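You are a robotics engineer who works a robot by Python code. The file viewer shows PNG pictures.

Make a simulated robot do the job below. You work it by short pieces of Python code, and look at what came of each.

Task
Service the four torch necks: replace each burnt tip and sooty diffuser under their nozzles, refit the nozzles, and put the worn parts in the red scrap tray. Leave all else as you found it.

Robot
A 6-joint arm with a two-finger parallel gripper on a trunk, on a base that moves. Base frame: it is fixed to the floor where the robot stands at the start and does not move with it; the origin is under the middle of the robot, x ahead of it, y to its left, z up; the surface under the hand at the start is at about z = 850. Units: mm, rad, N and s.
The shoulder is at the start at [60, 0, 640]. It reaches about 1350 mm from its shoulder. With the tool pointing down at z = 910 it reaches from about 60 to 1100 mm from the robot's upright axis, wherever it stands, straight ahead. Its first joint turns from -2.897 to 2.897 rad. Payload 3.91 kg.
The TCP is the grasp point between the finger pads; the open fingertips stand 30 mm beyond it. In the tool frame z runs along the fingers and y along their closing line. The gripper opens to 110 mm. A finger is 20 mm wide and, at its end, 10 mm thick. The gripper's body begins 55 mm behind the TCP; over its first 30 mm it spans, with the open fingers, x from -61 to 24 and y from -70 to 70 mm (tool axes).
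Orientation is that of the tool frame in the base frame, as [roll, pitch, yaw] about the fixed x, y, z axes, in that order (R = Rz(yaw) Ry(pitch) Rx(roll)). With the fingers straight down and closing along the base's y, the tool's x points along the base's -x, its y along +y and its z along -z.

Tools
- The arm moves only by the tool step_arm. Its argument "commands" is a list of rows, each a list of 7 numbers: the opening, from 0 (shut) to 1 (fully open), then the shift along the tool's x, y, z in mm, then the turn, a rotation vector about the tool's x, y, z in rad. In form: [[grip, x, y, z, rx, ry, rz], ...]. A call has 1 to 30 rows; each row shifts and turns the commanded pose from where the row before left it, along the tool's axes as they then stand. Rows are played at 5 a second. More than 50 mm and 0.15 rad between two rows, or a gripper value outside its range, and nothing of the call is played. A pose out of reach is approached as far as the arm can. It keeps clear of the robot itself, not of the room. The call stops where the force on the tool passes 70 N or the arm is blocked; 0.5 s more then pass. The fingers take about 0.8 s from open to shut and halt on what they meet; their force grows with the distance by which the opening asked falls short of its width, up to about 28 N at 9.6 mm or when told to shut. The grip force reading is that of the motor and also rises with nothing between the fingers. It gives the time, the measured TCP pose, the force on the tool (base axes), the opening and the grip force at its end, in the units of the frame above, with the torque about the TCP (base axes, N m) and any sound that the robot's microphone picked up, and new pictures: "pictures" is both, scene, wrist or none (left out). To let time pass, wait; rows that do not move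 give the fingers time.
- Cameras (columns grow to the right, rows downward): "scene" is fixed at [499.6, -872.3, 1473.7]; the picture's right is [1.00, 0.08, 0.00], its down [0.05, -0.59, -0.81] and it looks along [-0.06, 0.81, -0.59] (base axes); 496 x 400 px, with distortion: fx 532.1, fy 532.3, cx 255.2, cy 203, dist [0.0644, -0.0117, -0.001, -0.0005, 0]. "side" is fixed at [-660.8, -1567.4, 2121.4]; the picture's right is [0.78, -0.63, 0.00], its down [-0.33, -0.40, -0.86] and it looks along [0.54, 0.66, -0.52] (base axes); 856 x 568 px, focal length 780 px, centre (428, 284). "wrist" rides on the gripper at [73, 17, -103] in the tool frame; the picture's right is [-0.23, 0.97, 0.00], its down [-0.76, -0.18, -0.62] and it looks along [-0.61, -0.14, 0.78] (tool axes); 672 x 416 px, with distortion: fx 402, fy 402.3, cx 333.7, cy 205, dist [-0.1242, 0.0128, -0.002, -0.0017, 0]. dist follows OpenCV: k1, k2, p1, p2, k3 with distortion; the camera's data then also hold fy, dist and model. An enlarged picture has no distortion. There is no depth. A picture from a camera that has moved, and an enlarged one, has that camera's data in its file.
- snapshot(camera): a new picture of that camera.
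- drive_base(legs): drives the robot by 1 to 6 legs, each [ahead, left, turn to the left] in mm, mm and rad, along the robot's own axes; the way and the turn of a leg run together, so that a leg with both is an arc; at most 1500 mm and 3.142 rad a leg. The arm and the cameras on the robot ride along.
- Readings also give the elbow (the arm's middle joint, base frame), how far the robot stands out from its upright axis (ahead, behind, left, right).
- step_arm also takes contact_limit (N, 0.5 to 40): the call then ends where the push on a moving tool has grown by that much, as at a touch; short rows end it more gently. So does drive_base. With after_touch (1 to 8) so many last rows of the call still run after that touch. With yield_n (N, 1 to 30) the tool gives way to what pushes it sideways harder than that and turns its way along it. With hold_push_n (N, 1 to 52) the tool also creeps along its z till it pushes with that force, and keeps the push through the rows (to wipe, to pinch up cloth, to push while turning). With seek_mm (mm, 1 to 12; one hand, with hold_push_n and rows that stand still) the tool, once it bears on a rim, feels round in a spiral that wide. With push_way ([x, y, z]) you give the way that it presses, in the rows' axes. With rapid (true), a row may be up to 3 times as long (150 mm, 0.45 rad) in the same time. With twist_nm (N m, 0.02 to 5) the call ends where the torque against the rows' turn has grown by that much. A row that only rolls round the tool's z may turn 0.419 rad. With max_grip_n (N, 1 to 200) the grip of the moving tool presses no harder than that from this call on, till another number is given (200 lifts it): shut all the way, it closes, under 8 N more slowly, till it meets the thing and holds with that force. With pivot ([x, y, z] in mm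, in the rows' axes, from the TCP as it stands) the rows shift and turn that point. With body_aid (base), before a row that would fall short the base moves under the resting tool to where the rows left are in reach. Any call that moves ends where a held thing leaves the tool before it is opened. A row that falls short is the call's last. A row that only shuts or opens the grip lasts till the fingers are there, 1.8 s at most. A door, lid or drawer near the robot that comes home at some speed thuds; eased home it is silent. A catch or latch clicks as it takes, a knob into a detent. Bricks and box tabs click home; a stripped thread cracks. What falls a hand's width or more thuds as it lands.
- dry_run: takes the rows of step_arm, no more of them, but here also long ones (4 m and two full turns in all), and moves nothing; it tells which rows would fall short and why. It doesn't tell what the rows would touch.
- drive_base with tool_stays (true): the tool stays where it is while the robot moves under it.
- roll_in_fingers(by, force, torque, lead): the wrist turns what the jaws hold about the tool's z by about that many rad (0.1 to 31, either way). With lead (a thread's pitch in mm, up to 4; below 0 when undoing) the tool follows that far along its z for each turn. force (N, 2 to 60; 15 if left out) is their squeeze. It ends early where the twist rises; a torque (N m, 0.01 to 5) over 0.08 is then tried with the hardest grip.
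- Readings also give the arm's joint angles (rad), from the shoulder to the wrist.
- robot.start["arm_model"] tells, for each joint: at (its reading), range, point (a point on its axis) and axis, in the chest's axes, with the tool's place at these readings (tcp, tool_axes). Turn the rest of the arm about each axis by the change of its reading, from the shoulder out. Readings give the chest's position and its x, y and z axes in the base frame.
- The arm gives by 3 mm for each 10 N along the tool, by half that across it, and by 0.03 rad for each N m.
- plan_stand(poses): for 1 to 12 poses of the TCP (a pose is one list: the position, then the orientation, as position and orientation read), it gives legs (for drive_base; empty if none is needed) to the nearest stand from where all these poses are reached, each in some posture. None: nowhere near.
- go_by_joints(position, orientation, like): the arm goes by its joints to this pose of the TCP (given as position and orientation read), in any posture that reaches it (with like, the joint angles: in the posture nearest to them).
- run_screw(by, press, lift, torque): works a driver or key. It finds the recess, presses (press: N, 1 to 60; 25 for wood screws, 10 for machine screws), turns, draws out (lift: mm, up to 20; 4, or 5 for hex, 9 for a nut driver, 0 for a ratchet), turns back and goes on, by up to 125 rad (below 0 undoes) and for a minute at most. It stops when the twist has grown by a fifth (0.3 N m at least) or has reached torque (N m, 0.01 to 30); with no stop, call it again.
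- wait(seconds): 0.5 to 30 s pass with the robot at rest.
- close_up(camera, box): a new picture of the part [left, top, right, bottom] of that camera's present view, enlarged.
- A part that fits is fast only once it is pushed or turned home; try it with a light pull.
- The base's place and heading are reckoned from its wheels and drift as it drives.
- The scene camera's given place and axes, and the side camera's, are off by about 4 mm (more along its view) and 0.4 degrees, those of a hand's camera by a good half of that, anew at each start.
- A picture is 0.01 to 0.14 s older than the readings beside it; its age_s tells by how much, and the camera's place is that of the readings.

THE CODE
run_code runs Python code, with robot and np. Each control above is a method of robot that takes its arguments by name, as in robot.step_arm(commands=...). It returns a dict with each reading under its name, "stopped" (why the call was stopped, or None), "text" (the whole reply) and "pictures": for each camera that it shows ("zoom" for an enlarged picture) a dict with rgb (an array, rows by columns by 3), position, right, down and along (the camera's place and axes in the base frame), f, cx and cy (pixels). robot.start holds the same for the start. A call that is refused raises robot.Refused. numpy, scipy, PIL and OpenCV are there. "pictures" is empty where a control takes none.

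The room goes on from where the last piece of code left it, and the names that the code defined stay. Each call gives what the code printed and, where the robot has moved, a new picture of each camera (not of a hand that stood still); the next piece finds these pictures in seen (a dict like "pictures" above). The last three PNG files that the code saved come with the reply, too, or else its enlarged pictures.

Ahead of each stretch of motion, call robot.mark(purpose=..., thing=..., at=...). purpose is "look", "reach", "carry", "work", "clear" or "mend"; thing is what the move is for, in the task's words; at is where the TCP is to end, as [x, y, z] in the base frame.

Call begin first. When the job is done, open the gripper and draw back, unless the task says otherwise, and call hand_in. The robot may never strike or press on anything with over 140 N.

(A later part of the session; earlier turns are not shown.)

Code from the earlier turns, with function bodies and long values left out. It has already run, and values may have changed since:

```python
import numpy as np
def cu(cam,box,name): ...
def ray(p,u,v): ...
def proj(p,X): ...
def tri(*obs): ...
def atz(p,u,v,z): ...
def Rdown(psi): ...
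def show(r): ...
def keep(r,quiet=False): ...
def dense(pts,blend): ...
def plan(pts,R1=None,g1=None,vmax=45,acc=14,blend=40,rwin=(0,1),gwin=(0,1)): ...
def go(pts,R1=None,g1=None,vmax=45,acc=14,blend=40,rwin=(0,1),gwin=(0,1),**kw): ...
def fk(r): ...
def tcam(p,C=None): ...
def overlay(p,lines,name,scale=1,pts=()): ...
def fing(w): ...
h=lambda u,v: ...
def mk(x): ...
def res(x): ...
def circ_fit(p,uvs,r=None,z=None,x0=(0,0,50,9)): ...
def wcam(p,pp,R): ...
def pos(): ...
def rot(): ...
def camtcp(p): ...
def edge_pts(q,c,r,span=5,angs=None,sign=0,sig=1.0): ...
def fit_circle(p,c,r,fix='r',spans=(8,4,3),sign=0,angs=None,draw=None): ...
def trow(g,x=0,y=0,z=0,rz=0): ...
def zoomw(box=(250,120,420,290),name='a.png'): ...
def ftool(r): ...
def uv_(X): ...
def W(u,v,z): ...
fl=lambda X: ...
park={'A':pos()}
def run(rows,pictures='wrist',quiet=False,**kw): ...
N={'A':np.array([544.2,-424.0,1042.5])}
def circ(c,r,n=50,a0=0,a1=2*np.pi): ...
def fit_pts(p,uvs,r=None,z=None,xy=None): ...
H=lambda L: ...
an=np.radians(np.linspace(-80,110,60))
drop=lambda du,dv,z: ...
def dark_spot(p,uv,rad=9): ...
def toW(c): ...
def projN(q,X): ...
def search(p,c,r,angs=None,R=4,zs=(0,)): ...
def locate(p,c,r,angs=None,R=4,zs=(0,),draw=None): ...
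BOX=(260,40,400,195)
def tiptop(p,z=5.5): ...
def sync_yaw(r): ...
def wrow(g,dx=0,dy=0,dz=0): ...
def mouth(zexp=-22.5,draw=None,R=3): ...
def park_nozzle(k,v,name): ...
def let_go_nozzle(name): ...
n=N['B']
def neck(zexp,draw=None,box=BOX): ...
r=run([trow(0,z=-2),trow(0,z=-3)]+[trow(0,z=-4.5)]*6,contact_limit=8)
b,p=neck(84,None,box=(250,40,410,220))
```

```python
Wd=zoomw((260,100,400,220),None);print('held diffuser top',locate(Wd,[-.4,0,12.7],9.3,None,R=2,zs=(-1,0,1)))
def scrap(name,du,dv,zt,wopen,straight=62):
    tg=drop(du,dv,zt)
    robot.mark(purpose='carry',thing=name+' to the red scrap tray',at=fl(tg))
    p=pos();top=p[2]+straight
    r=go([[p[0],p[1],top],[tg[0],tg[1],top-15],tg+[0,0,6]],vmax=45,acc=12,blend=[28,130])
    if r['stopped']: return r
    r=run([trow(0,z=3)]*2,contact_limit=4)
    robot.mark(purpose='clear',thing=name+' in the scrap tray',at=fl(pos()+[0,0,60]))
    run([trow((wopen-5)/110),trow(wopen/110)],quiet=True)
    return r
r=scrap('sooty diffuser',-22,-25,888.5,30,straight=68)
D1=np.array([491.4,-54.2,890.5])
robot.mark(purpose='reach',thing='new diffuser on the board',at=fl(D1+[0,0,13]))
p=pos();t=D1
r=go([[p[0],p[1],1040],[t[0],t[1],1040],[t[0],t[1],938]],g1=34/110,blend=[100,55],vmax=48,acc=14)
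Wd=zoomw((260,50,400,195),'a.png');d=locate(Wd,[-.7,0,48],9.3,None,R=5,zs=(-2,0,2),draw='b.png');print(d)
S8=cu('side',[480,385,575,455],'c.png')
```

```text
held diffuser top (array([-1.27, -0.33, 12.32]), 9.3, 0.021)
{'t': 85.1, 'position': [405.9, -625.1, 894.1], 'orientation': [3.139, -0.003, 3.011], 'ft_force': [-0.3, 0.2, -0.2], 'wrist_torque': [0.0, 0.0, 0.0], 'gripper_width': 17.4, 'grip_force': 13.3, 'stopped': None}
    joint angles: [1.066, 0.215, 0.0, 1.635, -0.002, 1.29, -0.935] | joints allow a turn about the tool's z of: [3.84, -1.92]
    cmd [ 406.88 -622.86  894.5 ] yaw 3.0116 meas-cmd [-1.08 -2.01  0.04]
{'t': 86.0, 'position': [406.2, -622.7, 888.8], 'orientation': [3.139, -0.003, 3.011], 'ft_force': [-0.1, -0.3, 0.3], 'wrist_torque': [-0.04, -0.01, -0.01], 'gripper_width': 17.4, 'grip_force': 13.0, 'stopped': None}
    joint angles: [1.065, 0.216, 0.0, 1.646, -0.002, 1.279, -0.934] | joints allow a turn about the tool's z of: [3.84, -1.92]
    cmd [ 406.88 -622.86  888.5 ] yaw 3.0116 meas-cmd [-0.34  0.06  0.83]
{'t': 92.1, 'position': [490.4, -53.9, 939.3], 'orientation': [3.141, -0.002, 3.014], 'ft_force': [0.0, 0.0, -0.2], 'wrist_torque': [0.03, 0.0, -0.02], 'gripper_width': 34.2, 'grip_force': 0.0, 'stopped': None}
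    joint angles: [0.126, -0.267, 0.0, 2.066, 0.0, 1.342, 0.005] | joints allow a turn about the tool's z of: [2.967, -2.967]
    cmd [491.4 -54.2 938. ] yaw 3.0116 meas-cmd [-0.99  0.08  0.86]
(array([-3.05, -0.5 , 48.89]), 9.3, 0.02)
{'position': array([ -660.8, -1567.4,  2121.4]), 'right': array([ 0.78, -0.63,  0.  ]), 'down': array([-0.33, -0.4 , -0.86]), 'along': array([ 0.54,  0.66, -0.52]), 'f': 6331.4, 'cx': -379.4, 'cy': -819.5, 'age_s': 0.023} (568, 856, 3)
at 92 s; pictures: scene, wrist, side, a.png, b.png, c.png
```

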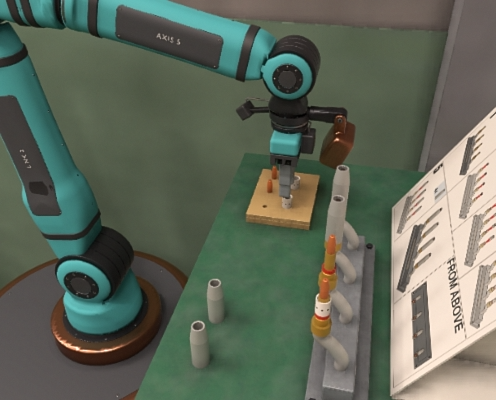

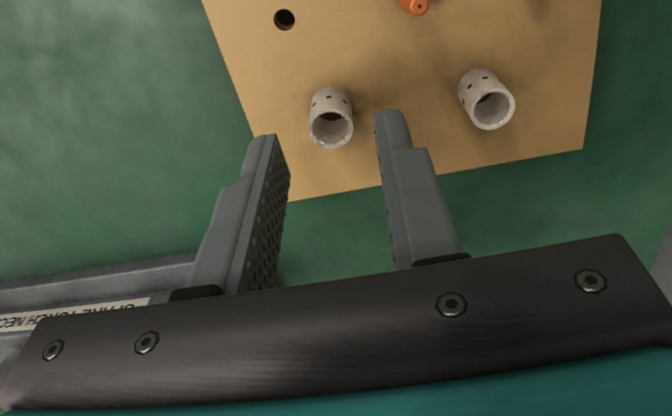

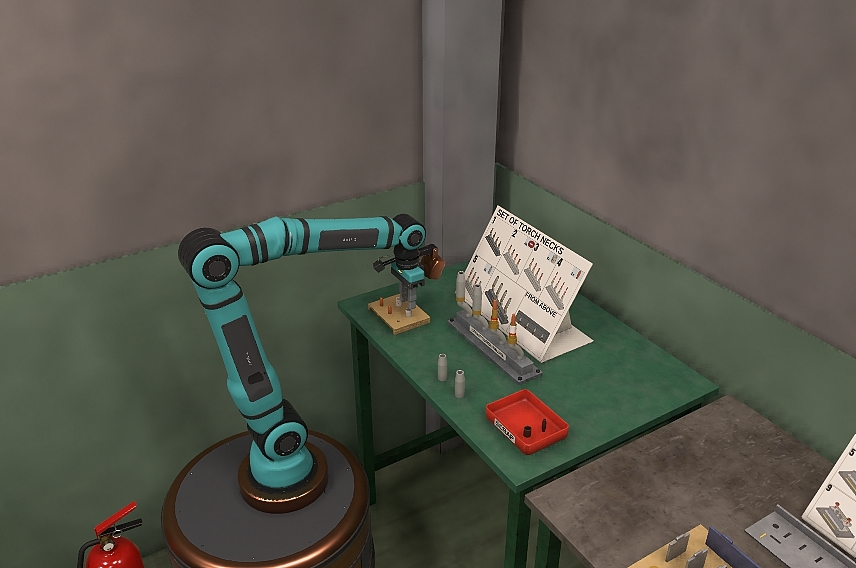

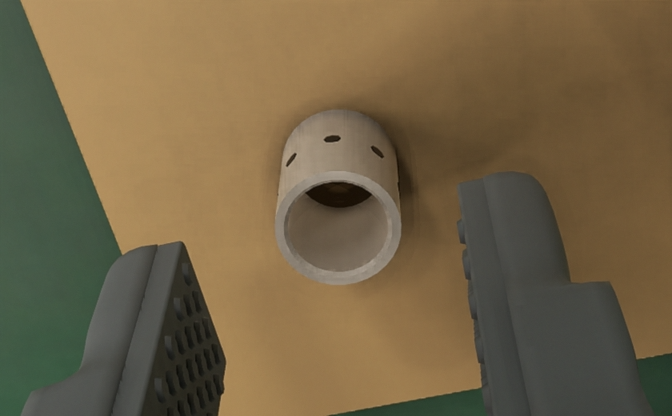

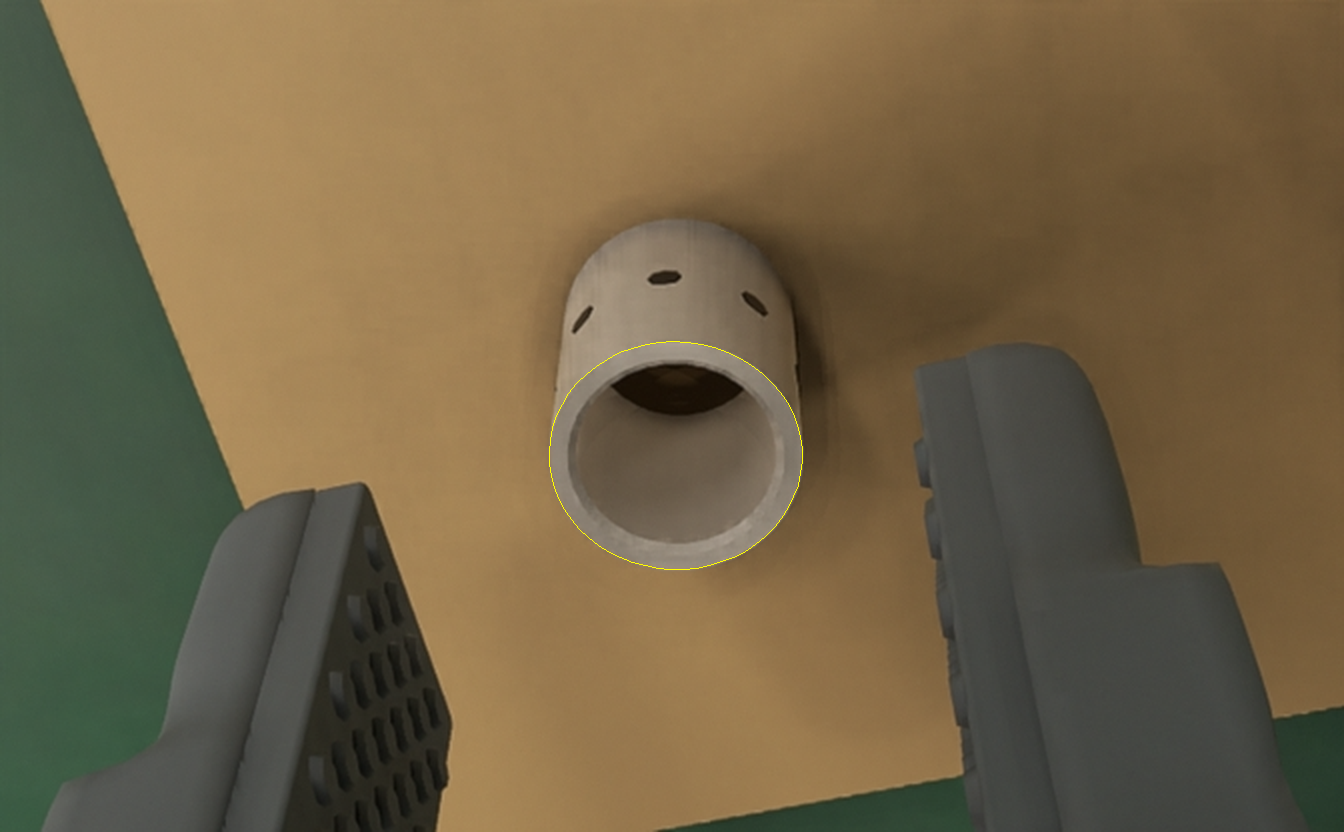

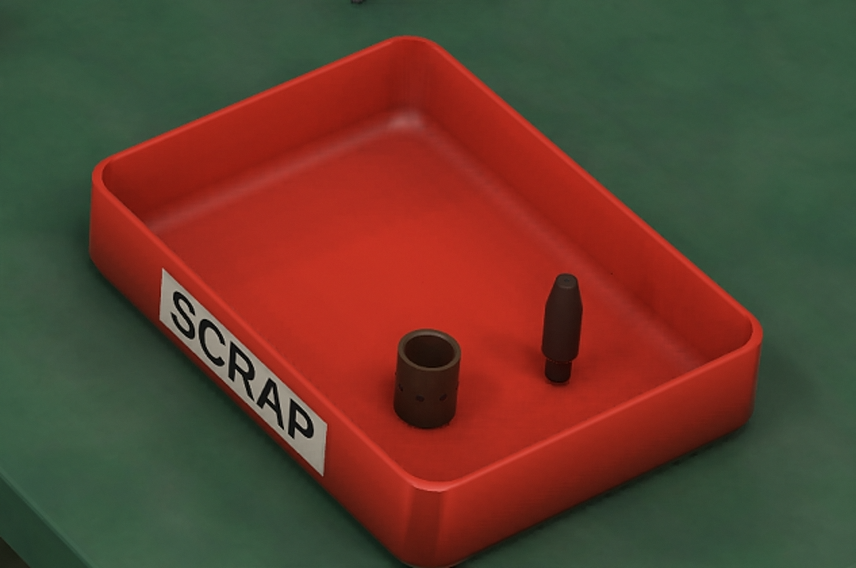

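```python
RDIF=9.22
d=fit_circle(Wd,[-2.4,-.33,47.6],RDIF,spans=(3,2))[0]
W2_=zoomw((430,50,550,150),None);d2=locate(W2_,atz(tcam(seen['wrist']),494,110,47.6),RDIF,None,R=3,zs=(-1,0,1));print(d,d2)
D2=toW(d2[0])+[-.5,0,.8];print('D2',D2)
r=go([toW(d)+[0,0,11.8]],vmax=20,acc=8,g1=29/110)
def difftop(z=11.8,draw=None):
    p=zoomw((260,100,400,220),'a.png');d=locate(p,[-.7,0,z],RDIF,None,R=2.5,zs=(-1,0,1),draw=draw);print('diffuser top',d);return d[0]
d=difftop(draw='b.png')
```

```text
[-2.39 -0.33 47.59] (array([-7.49, 65.86, 47.48]), 9.22, 0.015)
D2 [506.17  10.23 891.32]
{'t': 93.6, 'position': [492.3, -55.4, 903.1], 'orientation': [3.14, 0.0, 3.012], 'ft_force': [-0.4, -0.3, -0.4], 'wrist_torque': [0.0, -0.03, 0.0], 'gripper_width': 29.4, 'grip_force': 0.1, 'stopped': None}
    joint angles: [0.126, -0.251, 0.0, 2.119, 0.002, 1.271, 0.003] | joints allow a turn about the tool's z of: [2.967, -2.967]
    cmd [493.03 -54.74 902.21] yaw 3.0116 meas-cmd [-0.32 -0.14  1.1 ]
diffuser top (array([ 0.42, -0.09, 12.04]), 9.22, 0.017)
at 94 s; pictures: scene, wrist, side, a.png, b.png
```

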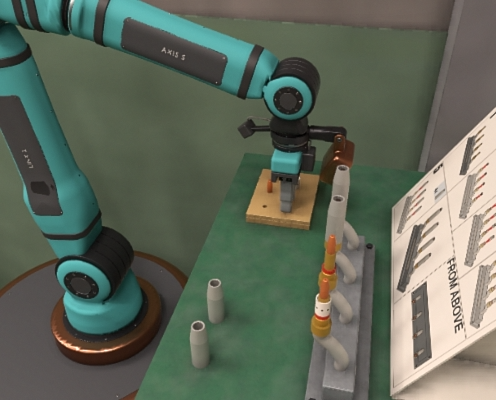

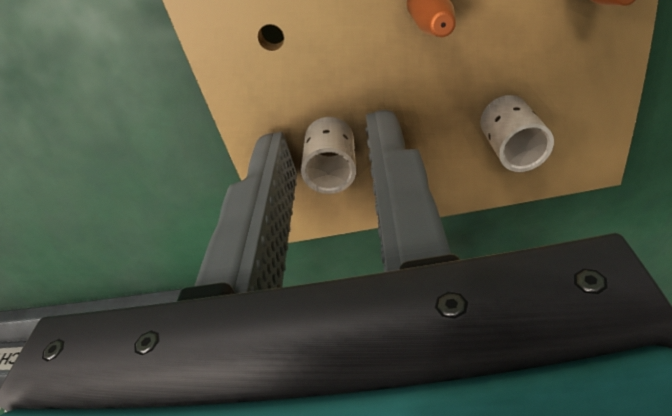

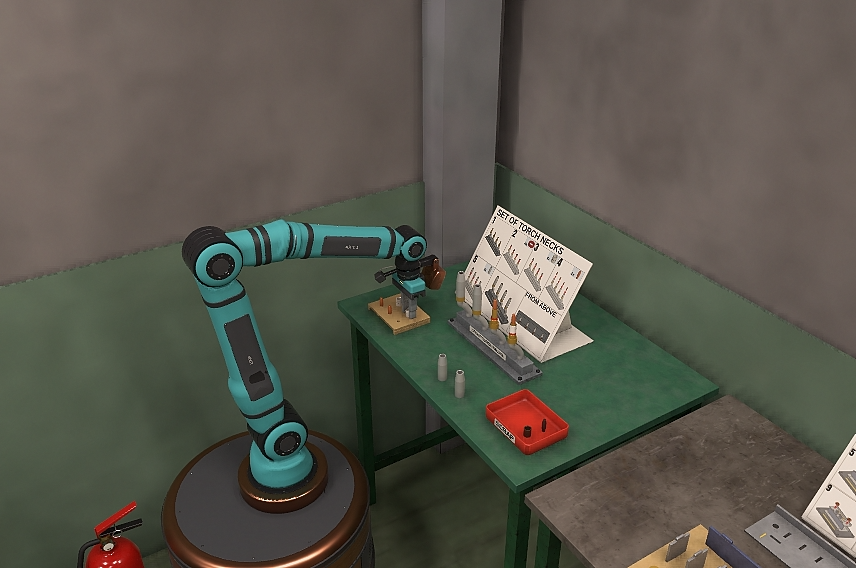

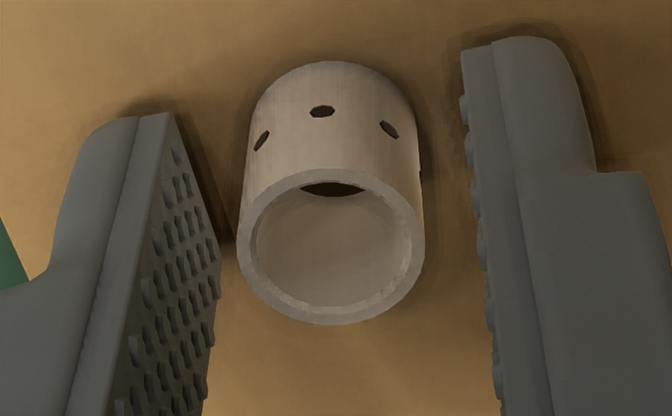

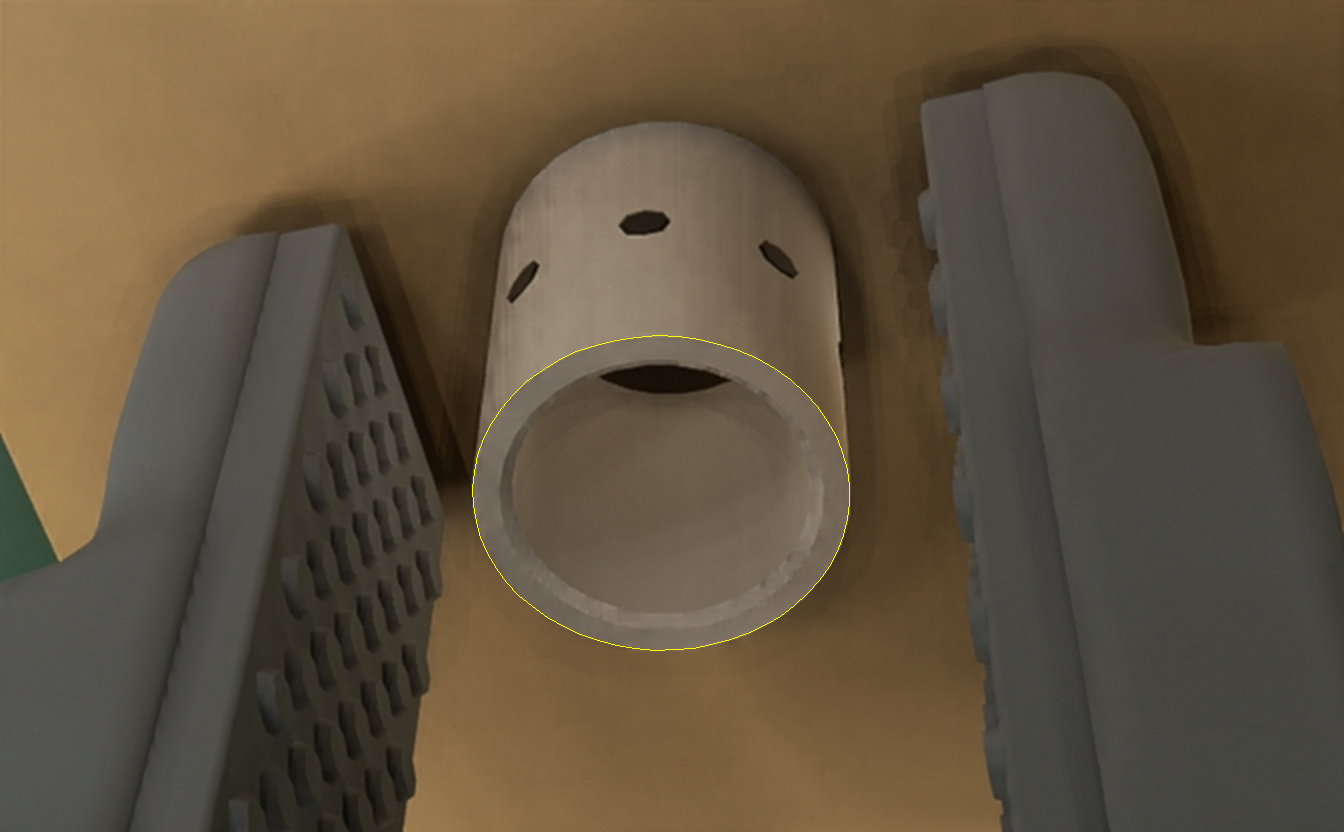

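```python
r=run([trow(0.1,0.6,0,0),trow(0),trow(0),trow(0)],max_grip_n=14)
d=difftop()
n=N['B']
robot.mark(purpose='carry',thing='new diffuser to the second torch neck',at=fl([*n[:2],1021]))
p=pos()
r=go([[p[0],p[1],1120],[n[0],n[1],1120],[n[0],n[1],1081]],blend=[110,28],vmax=45,acc=12)
d=difftop()
b,p=neck(111.7,'b.png',box=(260,20,400,195))
S6=cu('side',[465,270,535,340],'c.png')
```

```text
{'t': 95.2, 'position': [491.9, -54.4, 903.4], 'orientation': [3.141, -0.001, 3.011], 'ft_force': [0.0, -1.0, -0.4], 'wrist_torque': [0.01, -0.01, -0.01], 'gripper_width': 17.5, 'grip_force': 13.4, 'stopped': None}
    mean force: [0.1, 0.06, 0.25] | joint angles: [0.129, -0.251, 0.0, 2.121, 0.002, 1.274, 0.002] | joints allow a turn about the tool's z of: [2.967, -2.967]
    cmd [492.43 -54.67 902.21] yaw 3.0116 meas-cmd [-0.6  -0.03  0.96]
diffuser top (array([-0.62, -0.1 , 11.84]), 9.22, 0.028)
{'t': 99.1, 'position': [554.6, -347.1, 1082.4], 'orientation': [3.141, -0.001, 3.011], 'ft_force': [0.4, 0.2, 0.2], 'wrist_torque': [0.0, -0.02, -0.03], 'gripper_width': 17.5, 'grip_force': 13.7, 'stopped': None}
    joint angles: [0.614, 0.012, 0.0, 1.539, 0.002, 1.59, -0.485] | joints allow a turn about the tool's z of: [3.491, -2.443]
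    cmd [ 554.51 -344.91 1081.  ] yaw 3.0116 meas-cmd [-0.46 -2.72  0.85]
diffuser top (array([-0.73, -0.15, 11.94]), 9.22, 0.024)
band (array([ -1.17,   2.29, 112.47]), 12.5, 0.019)
{'position': array([ -660.8, -1567.4,  2121.4]), 'right': array([ 0.78, -0.63,  0.  ]), 'down': array([-0.33, -0.4 , -0.86]), 'along': array([ 0.54,  0.66, -0.52]), 'f': 6331.4, 'cx': -156.2, 'cy': 113.6, 'age_s': 0.021} (568, 856, 3)
at 99 s; pictures: scene, wrist, side, a.png, b.png, c.png
```

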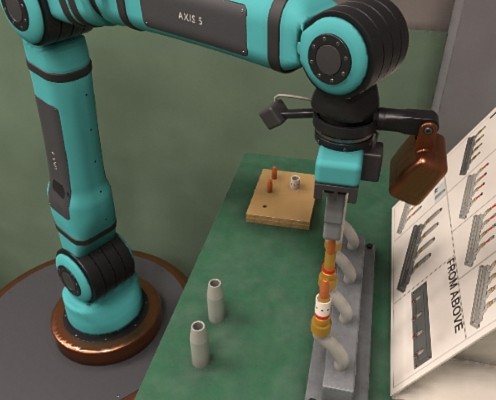

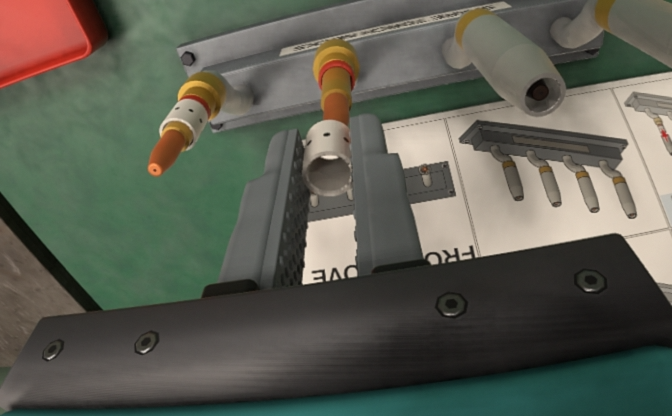

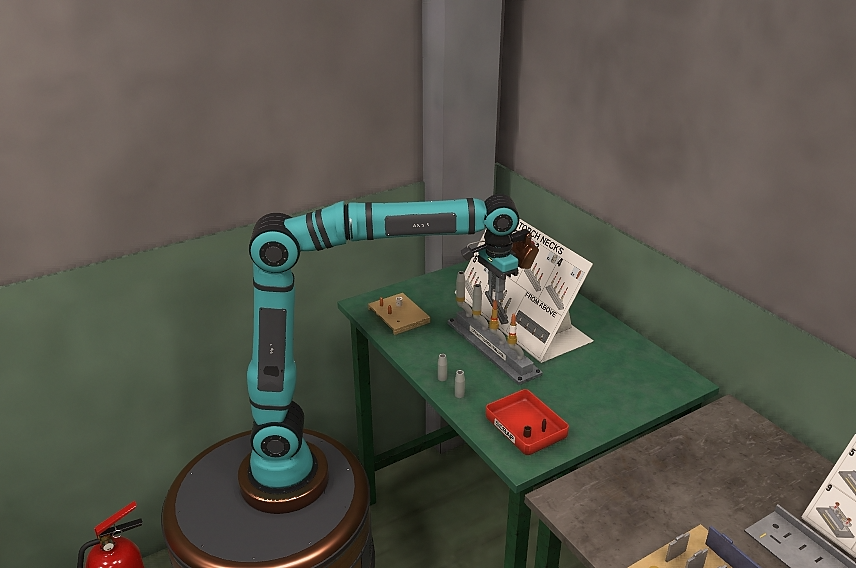

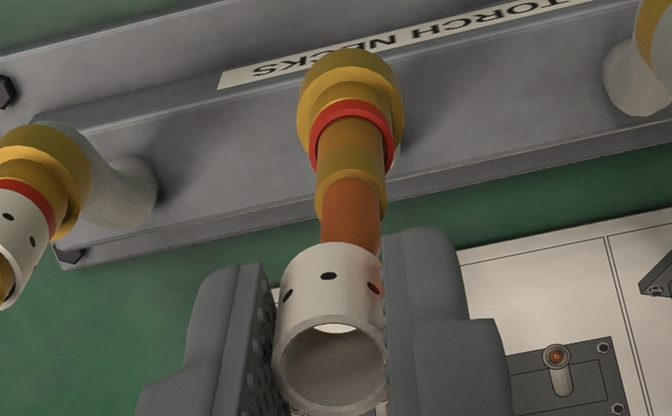

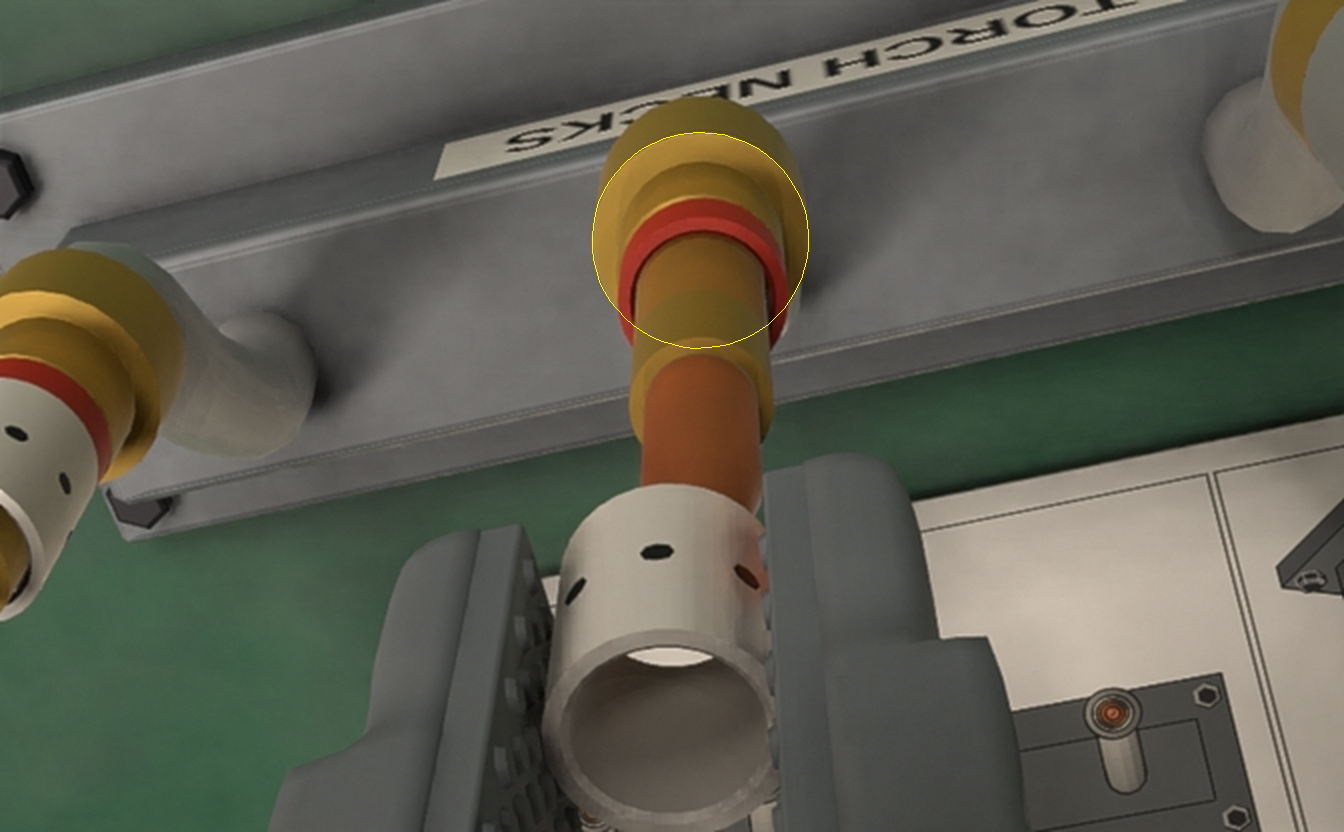

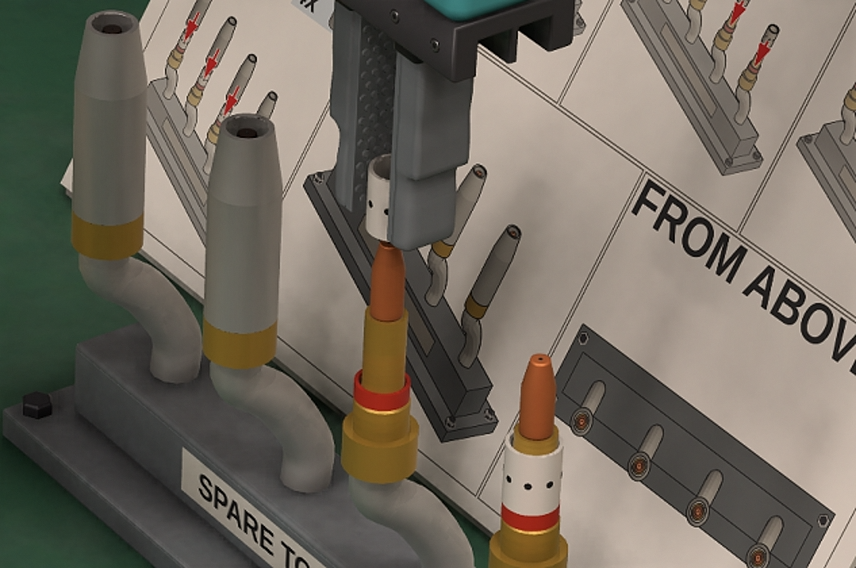

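```python
robot.mark(purpose='work',thing='new diffuser onto the second torch neck',at=fl([*n[:2],1021]))
r=run([trow(0,-.3,1.2,2.5),trow(0,0,0.5,4.5)]+[trow(0,z=4.8)]*4+[trow(0,z=2.5)],contact_limit=5)
b,p=neck(83.5,'b.png')
e=b[:2]-[-.6,-.2];print(e)
if np.linalg.norm(e)<1.3 and not r['stopped']:
    L=b[2]-52
    r=run([trow(0,e[0]*.7,e[1]*.7,1.5),trow(0,z=2.5)]+[trow(0,z=3)]*2+[trow(0,z=(L-12)/5)]*5+[trow(0,z=2)]*4,contact_limit=6)
    b,p=neck(52,'b.png',box=(250,70,410,250));difftop()
    S6=cu('side',[465,280,535,350],'c.png')
```

```text
{'t': 100.9, 'position': [554.6, -343.7, 1053.5], 'orientation': [3.141, -0.001, 3.012], 'ft_force': [-0.2, -0.3, 0.0], 'wrist_torque': [-0.01, 0.0, 0.01], 'gripper_width': 17.5, 'grip_force': 13.5, 'stopped': None}
    joint angles: [0.609, 0.007, 0.0, 1.597, 0.002, 1.538, -0.478] | joints allow a turn about the tool's z of: [3.491, -2.443]
    cmd [ 555.03 -343.26 1052.3 ] yaw 3.0116 meas-cmd [-0.5  -0.53  0.3 ]
band (array([-0.03, -1.08, 83.62]), 12.5, 0.034)
[ 0.57 -0.88]
{'t': 102.5, 'position': [553.2, -343.8, 1046.9], 'orientation': [3.141, -0.001, 3.012], 'ft_force': [1.2, -0.9, 1.5], 'wrist_torque': [0.0, -0.03, 0.01], 'gripper_width': 17.5, 'grip_force': 13.9, 'stopped': "stopped in row 5: the force on the tool changed by as much as was asked; the commanded pose now lies on the row's line, as far along as the tool got"}
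    joint angles: [0.611, 0.005, 0.0, 1.611, 0.002, 1.524, -0.48] | joints allow a turn about the tool's z of: [3.491, -2.443] | stopped in row 5: the force on the tool changed by as much as was asked; the commanded pose now lies on the row's line, as far along as the tool got
    cmd [ 554.55 -343.82 1046.69] yaw 3.0116 meas-cmd [-0.76  0.03  0.  ]
band (array([ 1.9 ,  4.43, 51.41]), 12.5, 0.093)
diffuser top (array([-0.6 , -0.1 , 11.77]), 9.22, 0.017)
{'position': array([ -660.8, -1567.4,  2121.4]), 'right': array([ 0.78, -0.63,  0.  ]), 'down': array([-0.33, -0.4 , -0.86]), 'along': array([ 0.54,  0.66, -0.52]), 'f': 6331.4, 'cx': -156.2, 'cy': 32.5, 'age_s': 0.035} (568, 856, 3)
at 102 s; pictures: scene, wrist, side, b.png, a.png, c.png
```

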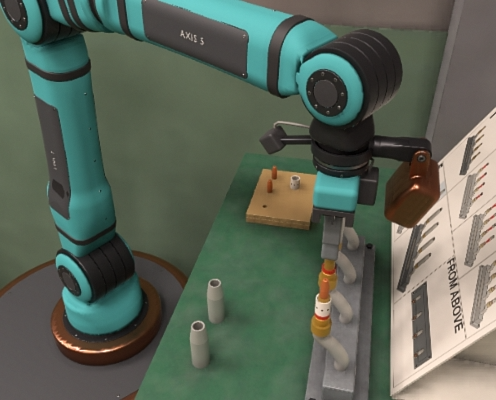

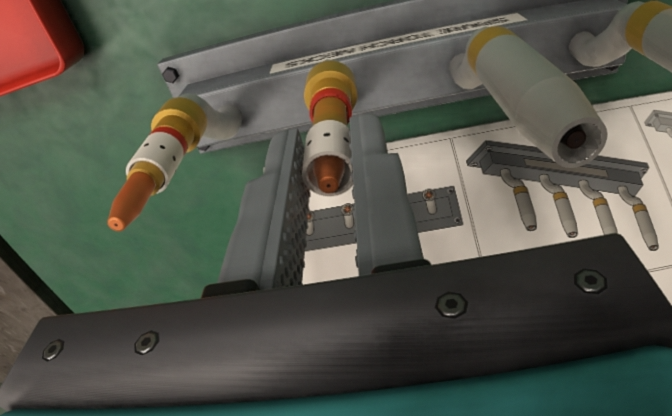

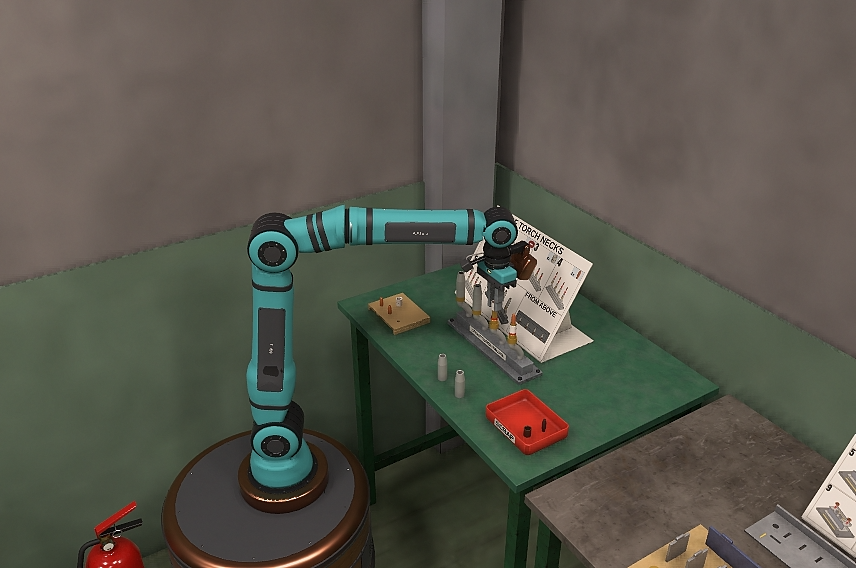

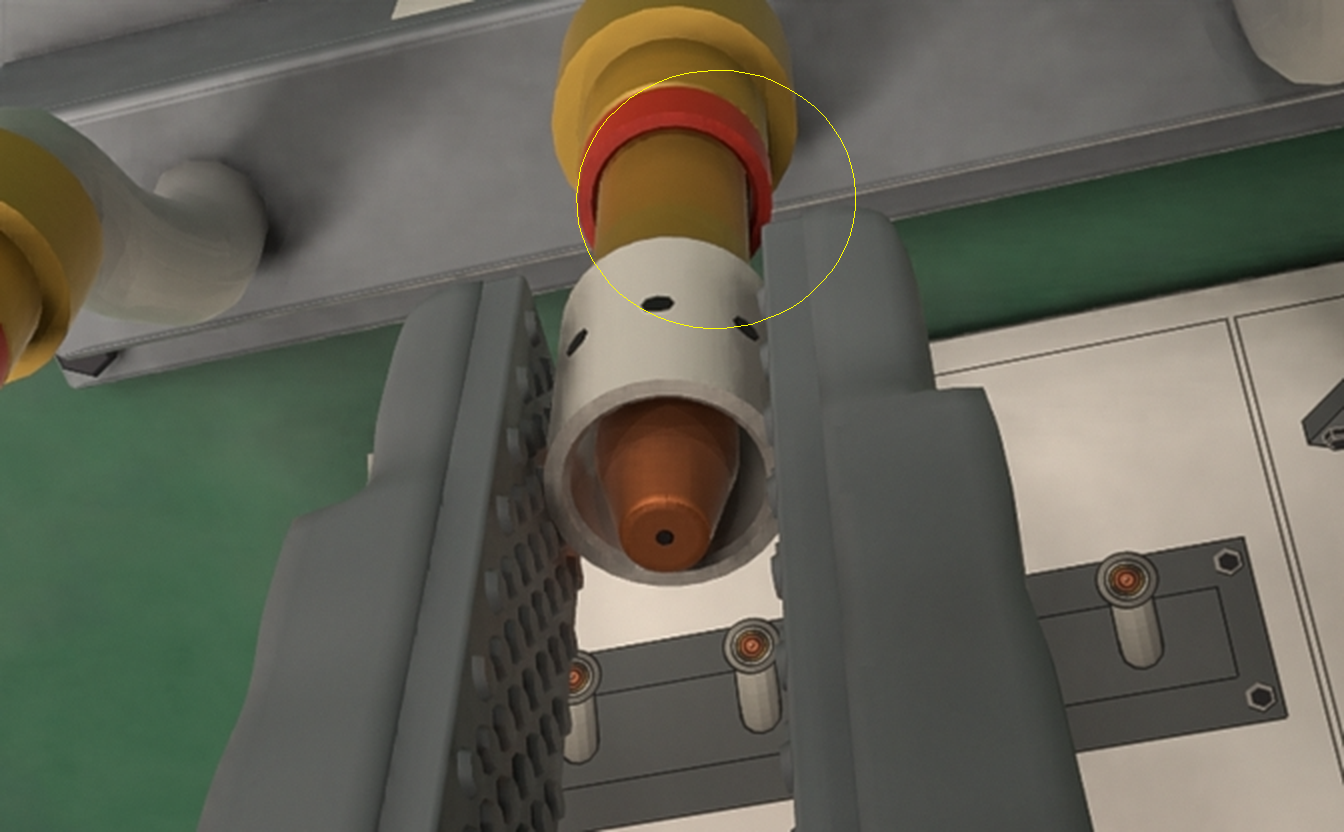

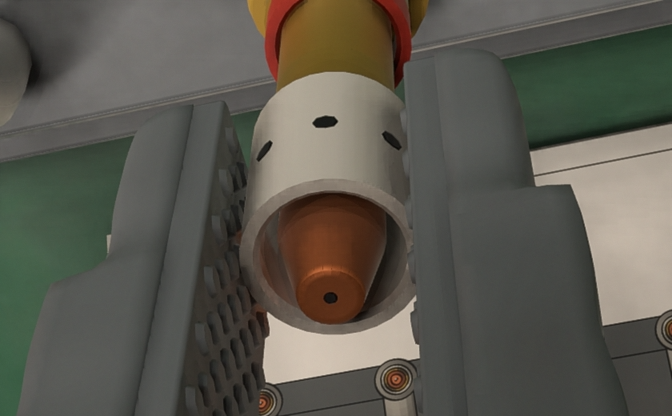

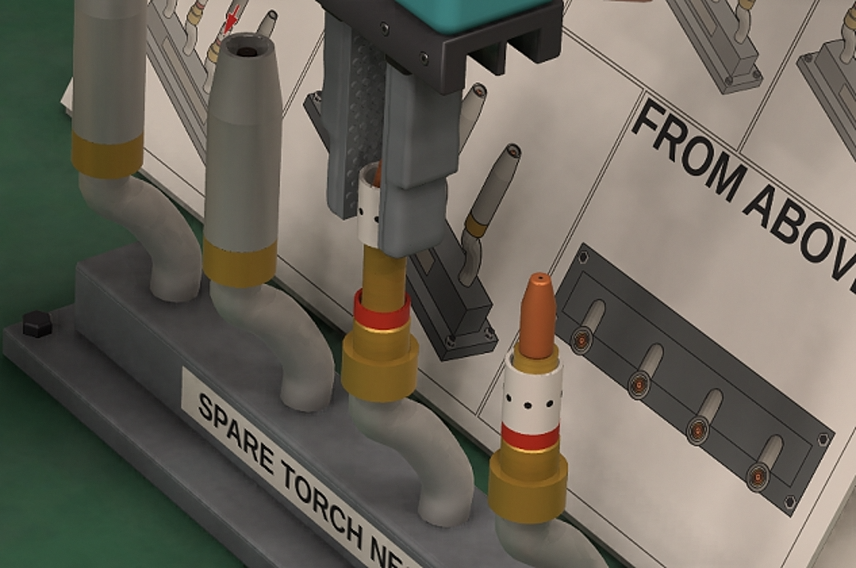

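```python
b,p=neck(77.3,'b.png');print(b[:2]-[-.6,-.1]);tiptop(p,b[2]-71)
print(ftool(r))
```

```text
band (array([-0.94, -0.36, 77.05]), 12.5, 0.029)
[-0.34 -0.26]
tip top [331.4 391.2] [-0.99 -0.35  6.05]
[-1.31 -0.74 -1.5 ]
at 102 s; pictures: a.png, b.png
```

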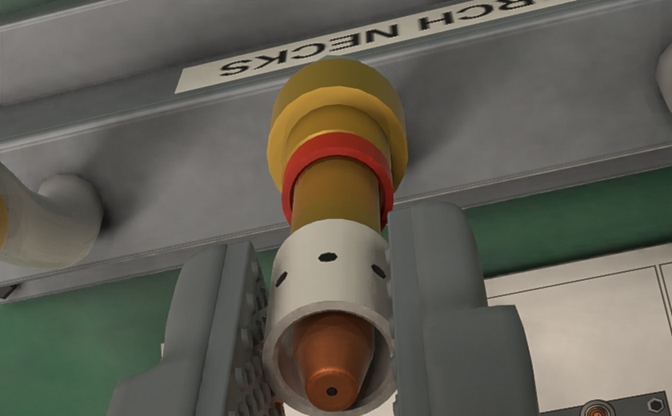

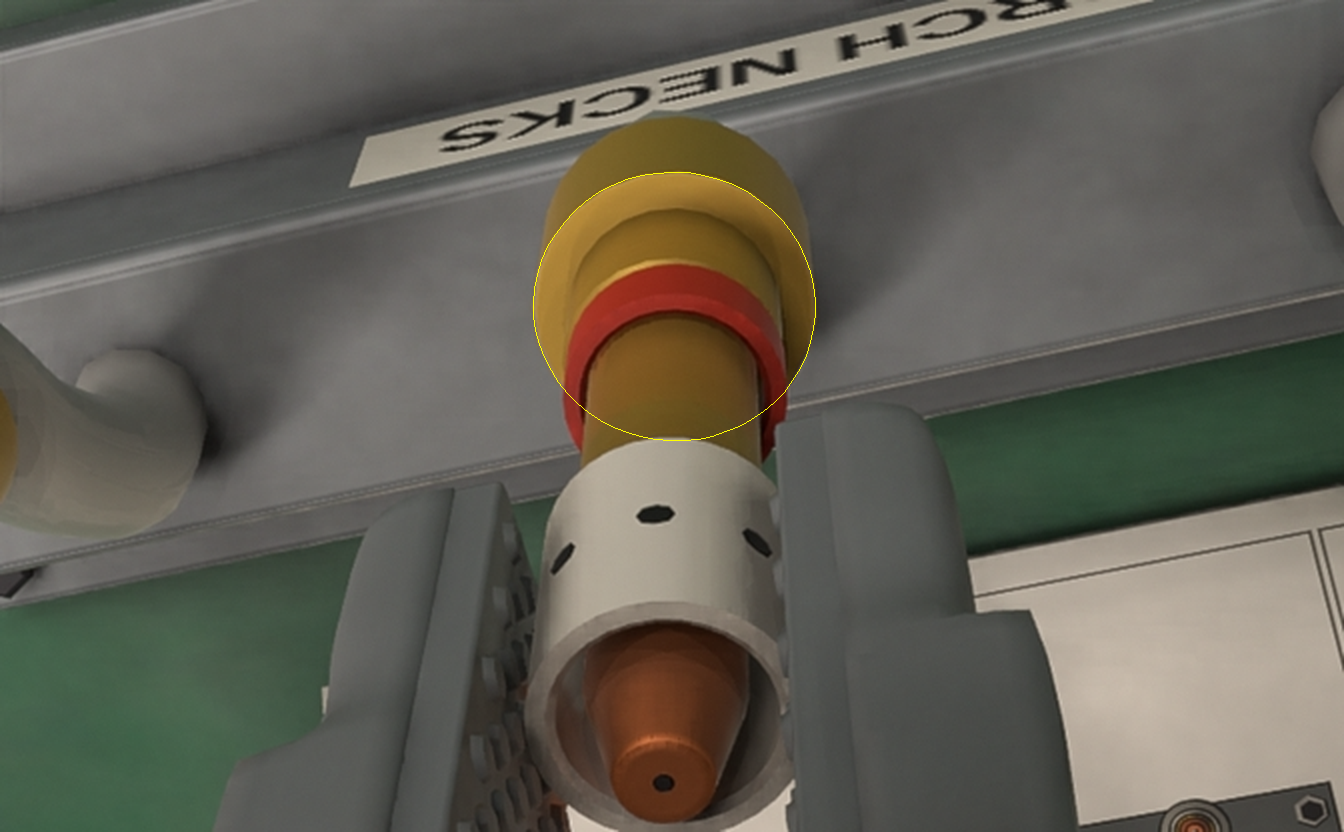

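```python
r=run([trow(0,-.7,-.45,0),trow(0,z=1.5),trow(0,z=2.5)]+[trow(0,z=4)]*5+[trow(0,z=2)]*4,contact_limit=7)
zb=r['position'][2]-969.3
b,p=neck(zb,'b.png',box=(250,50,410,250));difftop()
S6=cu('side',[465,280,535,350],'c.png')
```

```text
{'t': 105.4, 'position': [555.5, -345.3, 1021.2], 'orientation': [3.141, -0.001, 3.012], 'ft_force': [-1.1, 0.0, 2.4], 'wrist_torque': [-0.05, 0.02, -0.01], 'gripper_width': 17.5, 'grip_force': 13.3, 'stopped': "stopped in row 12: the force on the tool changed by as much as was asked; the commanded pose now lies on the row's line, as far along as the tool got"}
    joint angles: [0.611, 0.007, 0.0, 1.656, 0.002, 1.478, -0.48] | joints allow a turn about the tool's z of: [3.491, -2.443] | stopped in row 12: the force on the tool changed by as much as was asked; the commanded pose now lies on the row's line, as far along as the tool got
    cmd [ 555.19 -344.36 1021.1 ] yaw 3.0116 meas-cmd [-0.62 -0.54  0.  ]
band (array([-0.45, -0.25, 52.09]), 12.5, 0.037)
diffuser top (array([-0.67, -0.11, 11.89]), 9.22, 0.031)
{'position': array([ -660.8, -1567.4,  2121.4]), 'right': array([ 0.78, -0.63,  0.  ]), 'down': array([-0.33, -0.4 , -0.86]), 'along': array([ 0.54,  0.66, -0.52]), 'f': 6331.4, 'cx': -156.2, 'cy': 32.5, 'age_s': 0.025} (568, 856, 3)
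at 105 s; pictures: scene, wrist, side, b.png, a.png, c.png
```

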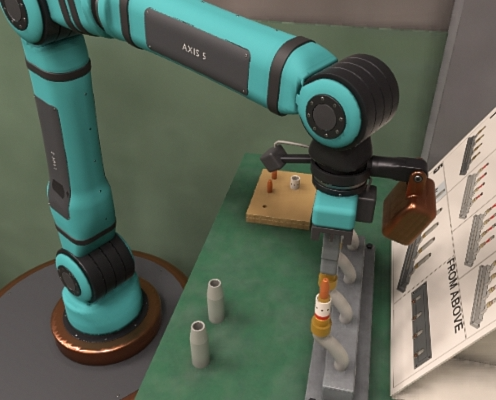

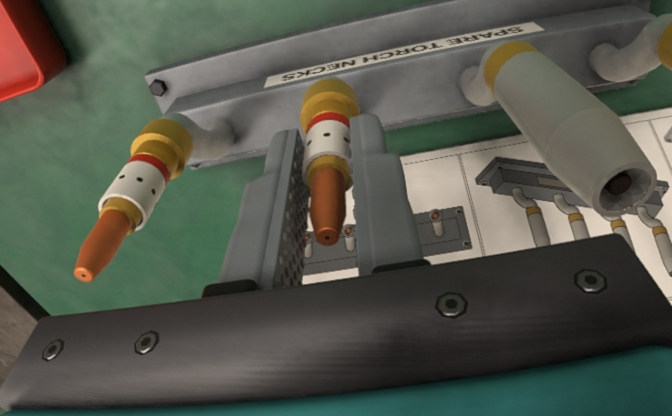

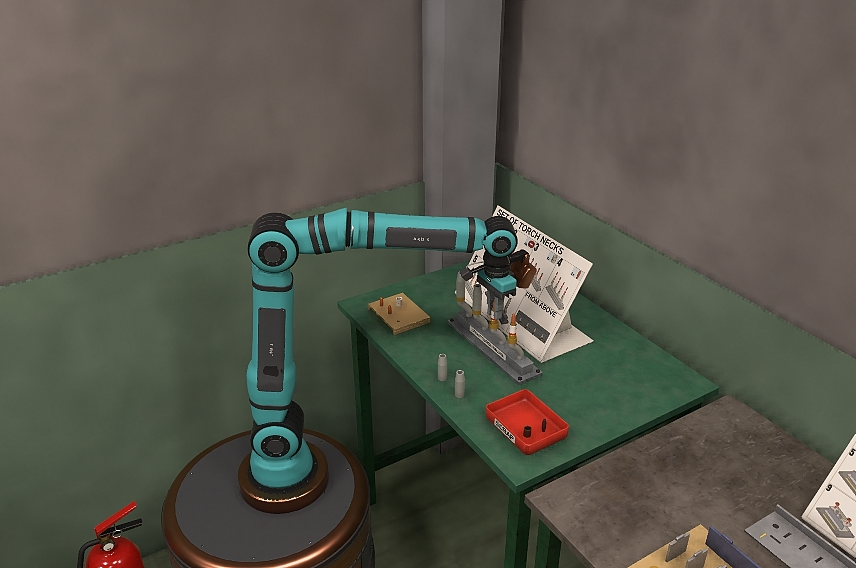

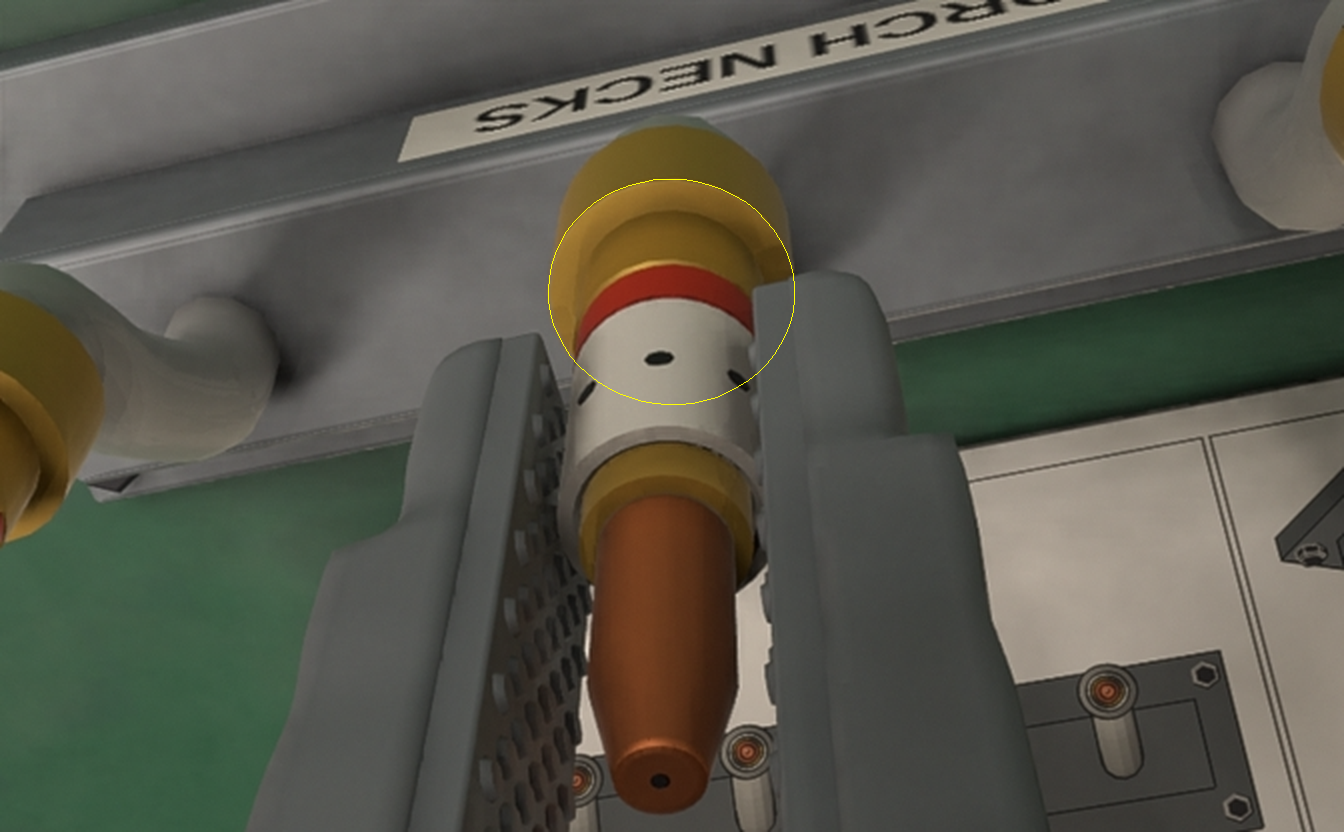

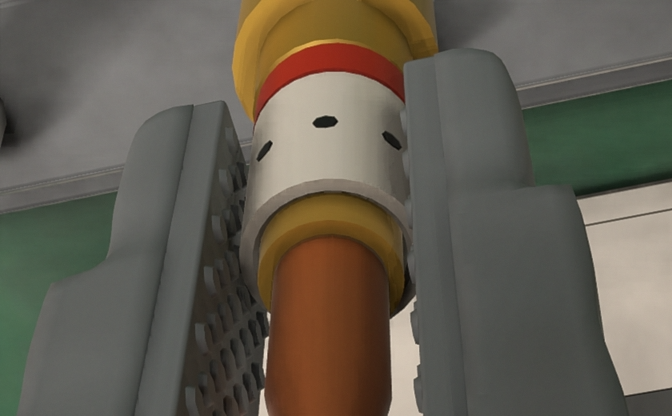

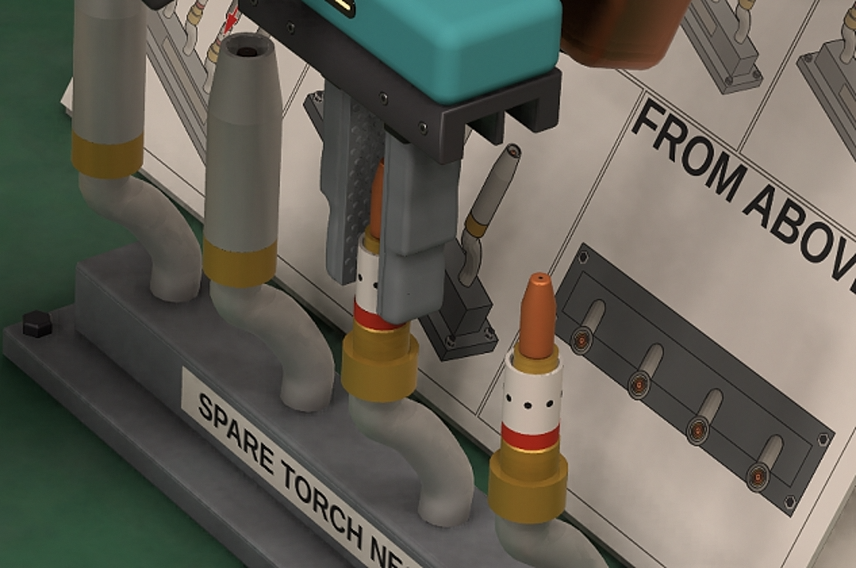

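```python
robot.mark(purpose='clear',thing='new diffuser on the second torch neck',at=fl(pos()+[0,0,65]))
run([trow(.24),trow(.32)],quiet=True,max_grip_n=200)
def reach_nozzle(k,name):
    n=N[k];p=pos()
    robot.mark(purpose='reach',thing=name,at=fl([*n[:2],1020]))
    r=go([[p[0],p[1],1108],[n[0],n[1],1108],[n[0],n[1],1020]],None,42/110,blend=[30,30],gwin=(0.05,0.5),vmax=35,acc=12)
    return mouth(draw='b.png')
def pull_nozzle(m,name):
    e=m[:2]-[-.6,-.2];assert np.linalg.norm(e)<4
    r=run([trow(.26,e[0]*.75,e[1]*.75),trow(0),trow(0),trow(0)],max_grip_n=200)
    m=mouth();assert 23<r['gripper_width']<26
    robot.mark(purpose='work',thing=name,at=fl(pos()+[0,0,48]))
    r=run([trow(0,z=-2),trow(0,z=-3),trow(0,z=-4)]+[trow(0,z=-4.9)]*8,contact_limit=24)
    mouth();return r
m=reach_nozzle('C','nozzle of the third torch neck')
r=pull_nozzle(m,'nozzle of the third torch neck')
S6=cu('side',[450,265,530,345],'b.png');C7=cu('scene',[300,205,370,315],'c.png')
```

```text
{'t': 109.2, 'position': [564.5, -266.3, 1019.2], 'orientation': [3.138, -0.002, 3.012], 'ft_force': [0.8, -0.9, 0.2], 'wrist_torque': [0.01, 0.0, -0.01], 'gripper_width': 41.7, 'grip_force': 0.0, 'stopped': None}
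    joint angles: [0.487, -0.047, 0.0, 1.717, 0.003, 1.471, -0.358] | joints allow a turn about the tool's z of: [3.316, -2.618]
    cmd [ 565.12 -265.61 1020.  ] yaw 3.0116 meas-cmd [-0.44 -0.24 -0.45]
mouth (array([ -2.62,   2.04, -22.51]), 9.0, 0.084)
{'t': 110.3, 'position': [565.5, -265.4, 1019.0], 'orientation': [3.139, -0.006, 3.013], 'ft_force': [-4.9, 0.1, 0.9], 'wrist_torque': [0.0, 0.16, 0.01], 'gripper_width': 24.6, 'grip_force': 28.3, 'stopped': None}
    mean force: [-5.06, -0.37, -0.09] | joint angles: [0.483, -0.044, 0.0, 1.714, 0.0, 1.477, -0.354] | joints allow a turn about the tool's z of: [3.316, -2.618]
    cmd [ 566.84 -264.15 1020.  ] yaw 3.0116 meas-cmd [-1.68 -0.97 -0.67]
mouth (array([  0.19,  -0.23, -23.52]), 9.0, 0.023)
{'t': 113.0, 'position': [566.5, -265.1, 1068.7], 'orientation': [3.139, -0.004, 3.013], 'ft_force': [-1.0, 0.6, -0.7], 'wrist_torque': [-0.05, 0.0, -0.04], 'gripper_width': 24.6, 'grip_force': 27.6, 'stopped': None}
    joint angles: [0.483, -0.042, 0.0, 1.623, 0.003, 1.562, -0.354] | joints allow a turn about the tool's z of: [3.316, -2.618] | heard: pop
    cmd [ 566.84 -264.15 1068.2 ] yaw 3.0116 meas-cmd [-0.49 -0.72  0.47]
mouth (array([ -0.08,  -0.22, -23.23]), 9.0, 0.018)
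{'position': array([ -660.8, -1567.4,  2121.4]), 'right': array([ 0.78, -0.63,  0.  ]), 'down': array([-0.33, -0.4 , -0.86]), 'along': array([ 0.54,  0.66, -0.52]), 'f': 5540.0, 'cx': -12.2, 'cy': 134.9, 'age_s': 0.018} (568, 856, 3)
{'position': array([ 499.6, -872.3, 1473.7]), 'right': array([1.  , 0.08, 0.  ]), 'down': array([ 0.05, -0.59, -0.81]), 'along': array([-0.06,  0.81, -0.59]), 'f': 1913.3, 'cx': -38.3, 'cy': -7.4, 'age_s': 0.027} (394, 496, 3)
at 113 s; pictures: scene, wrist, side, a.png, b.png, c.png
```

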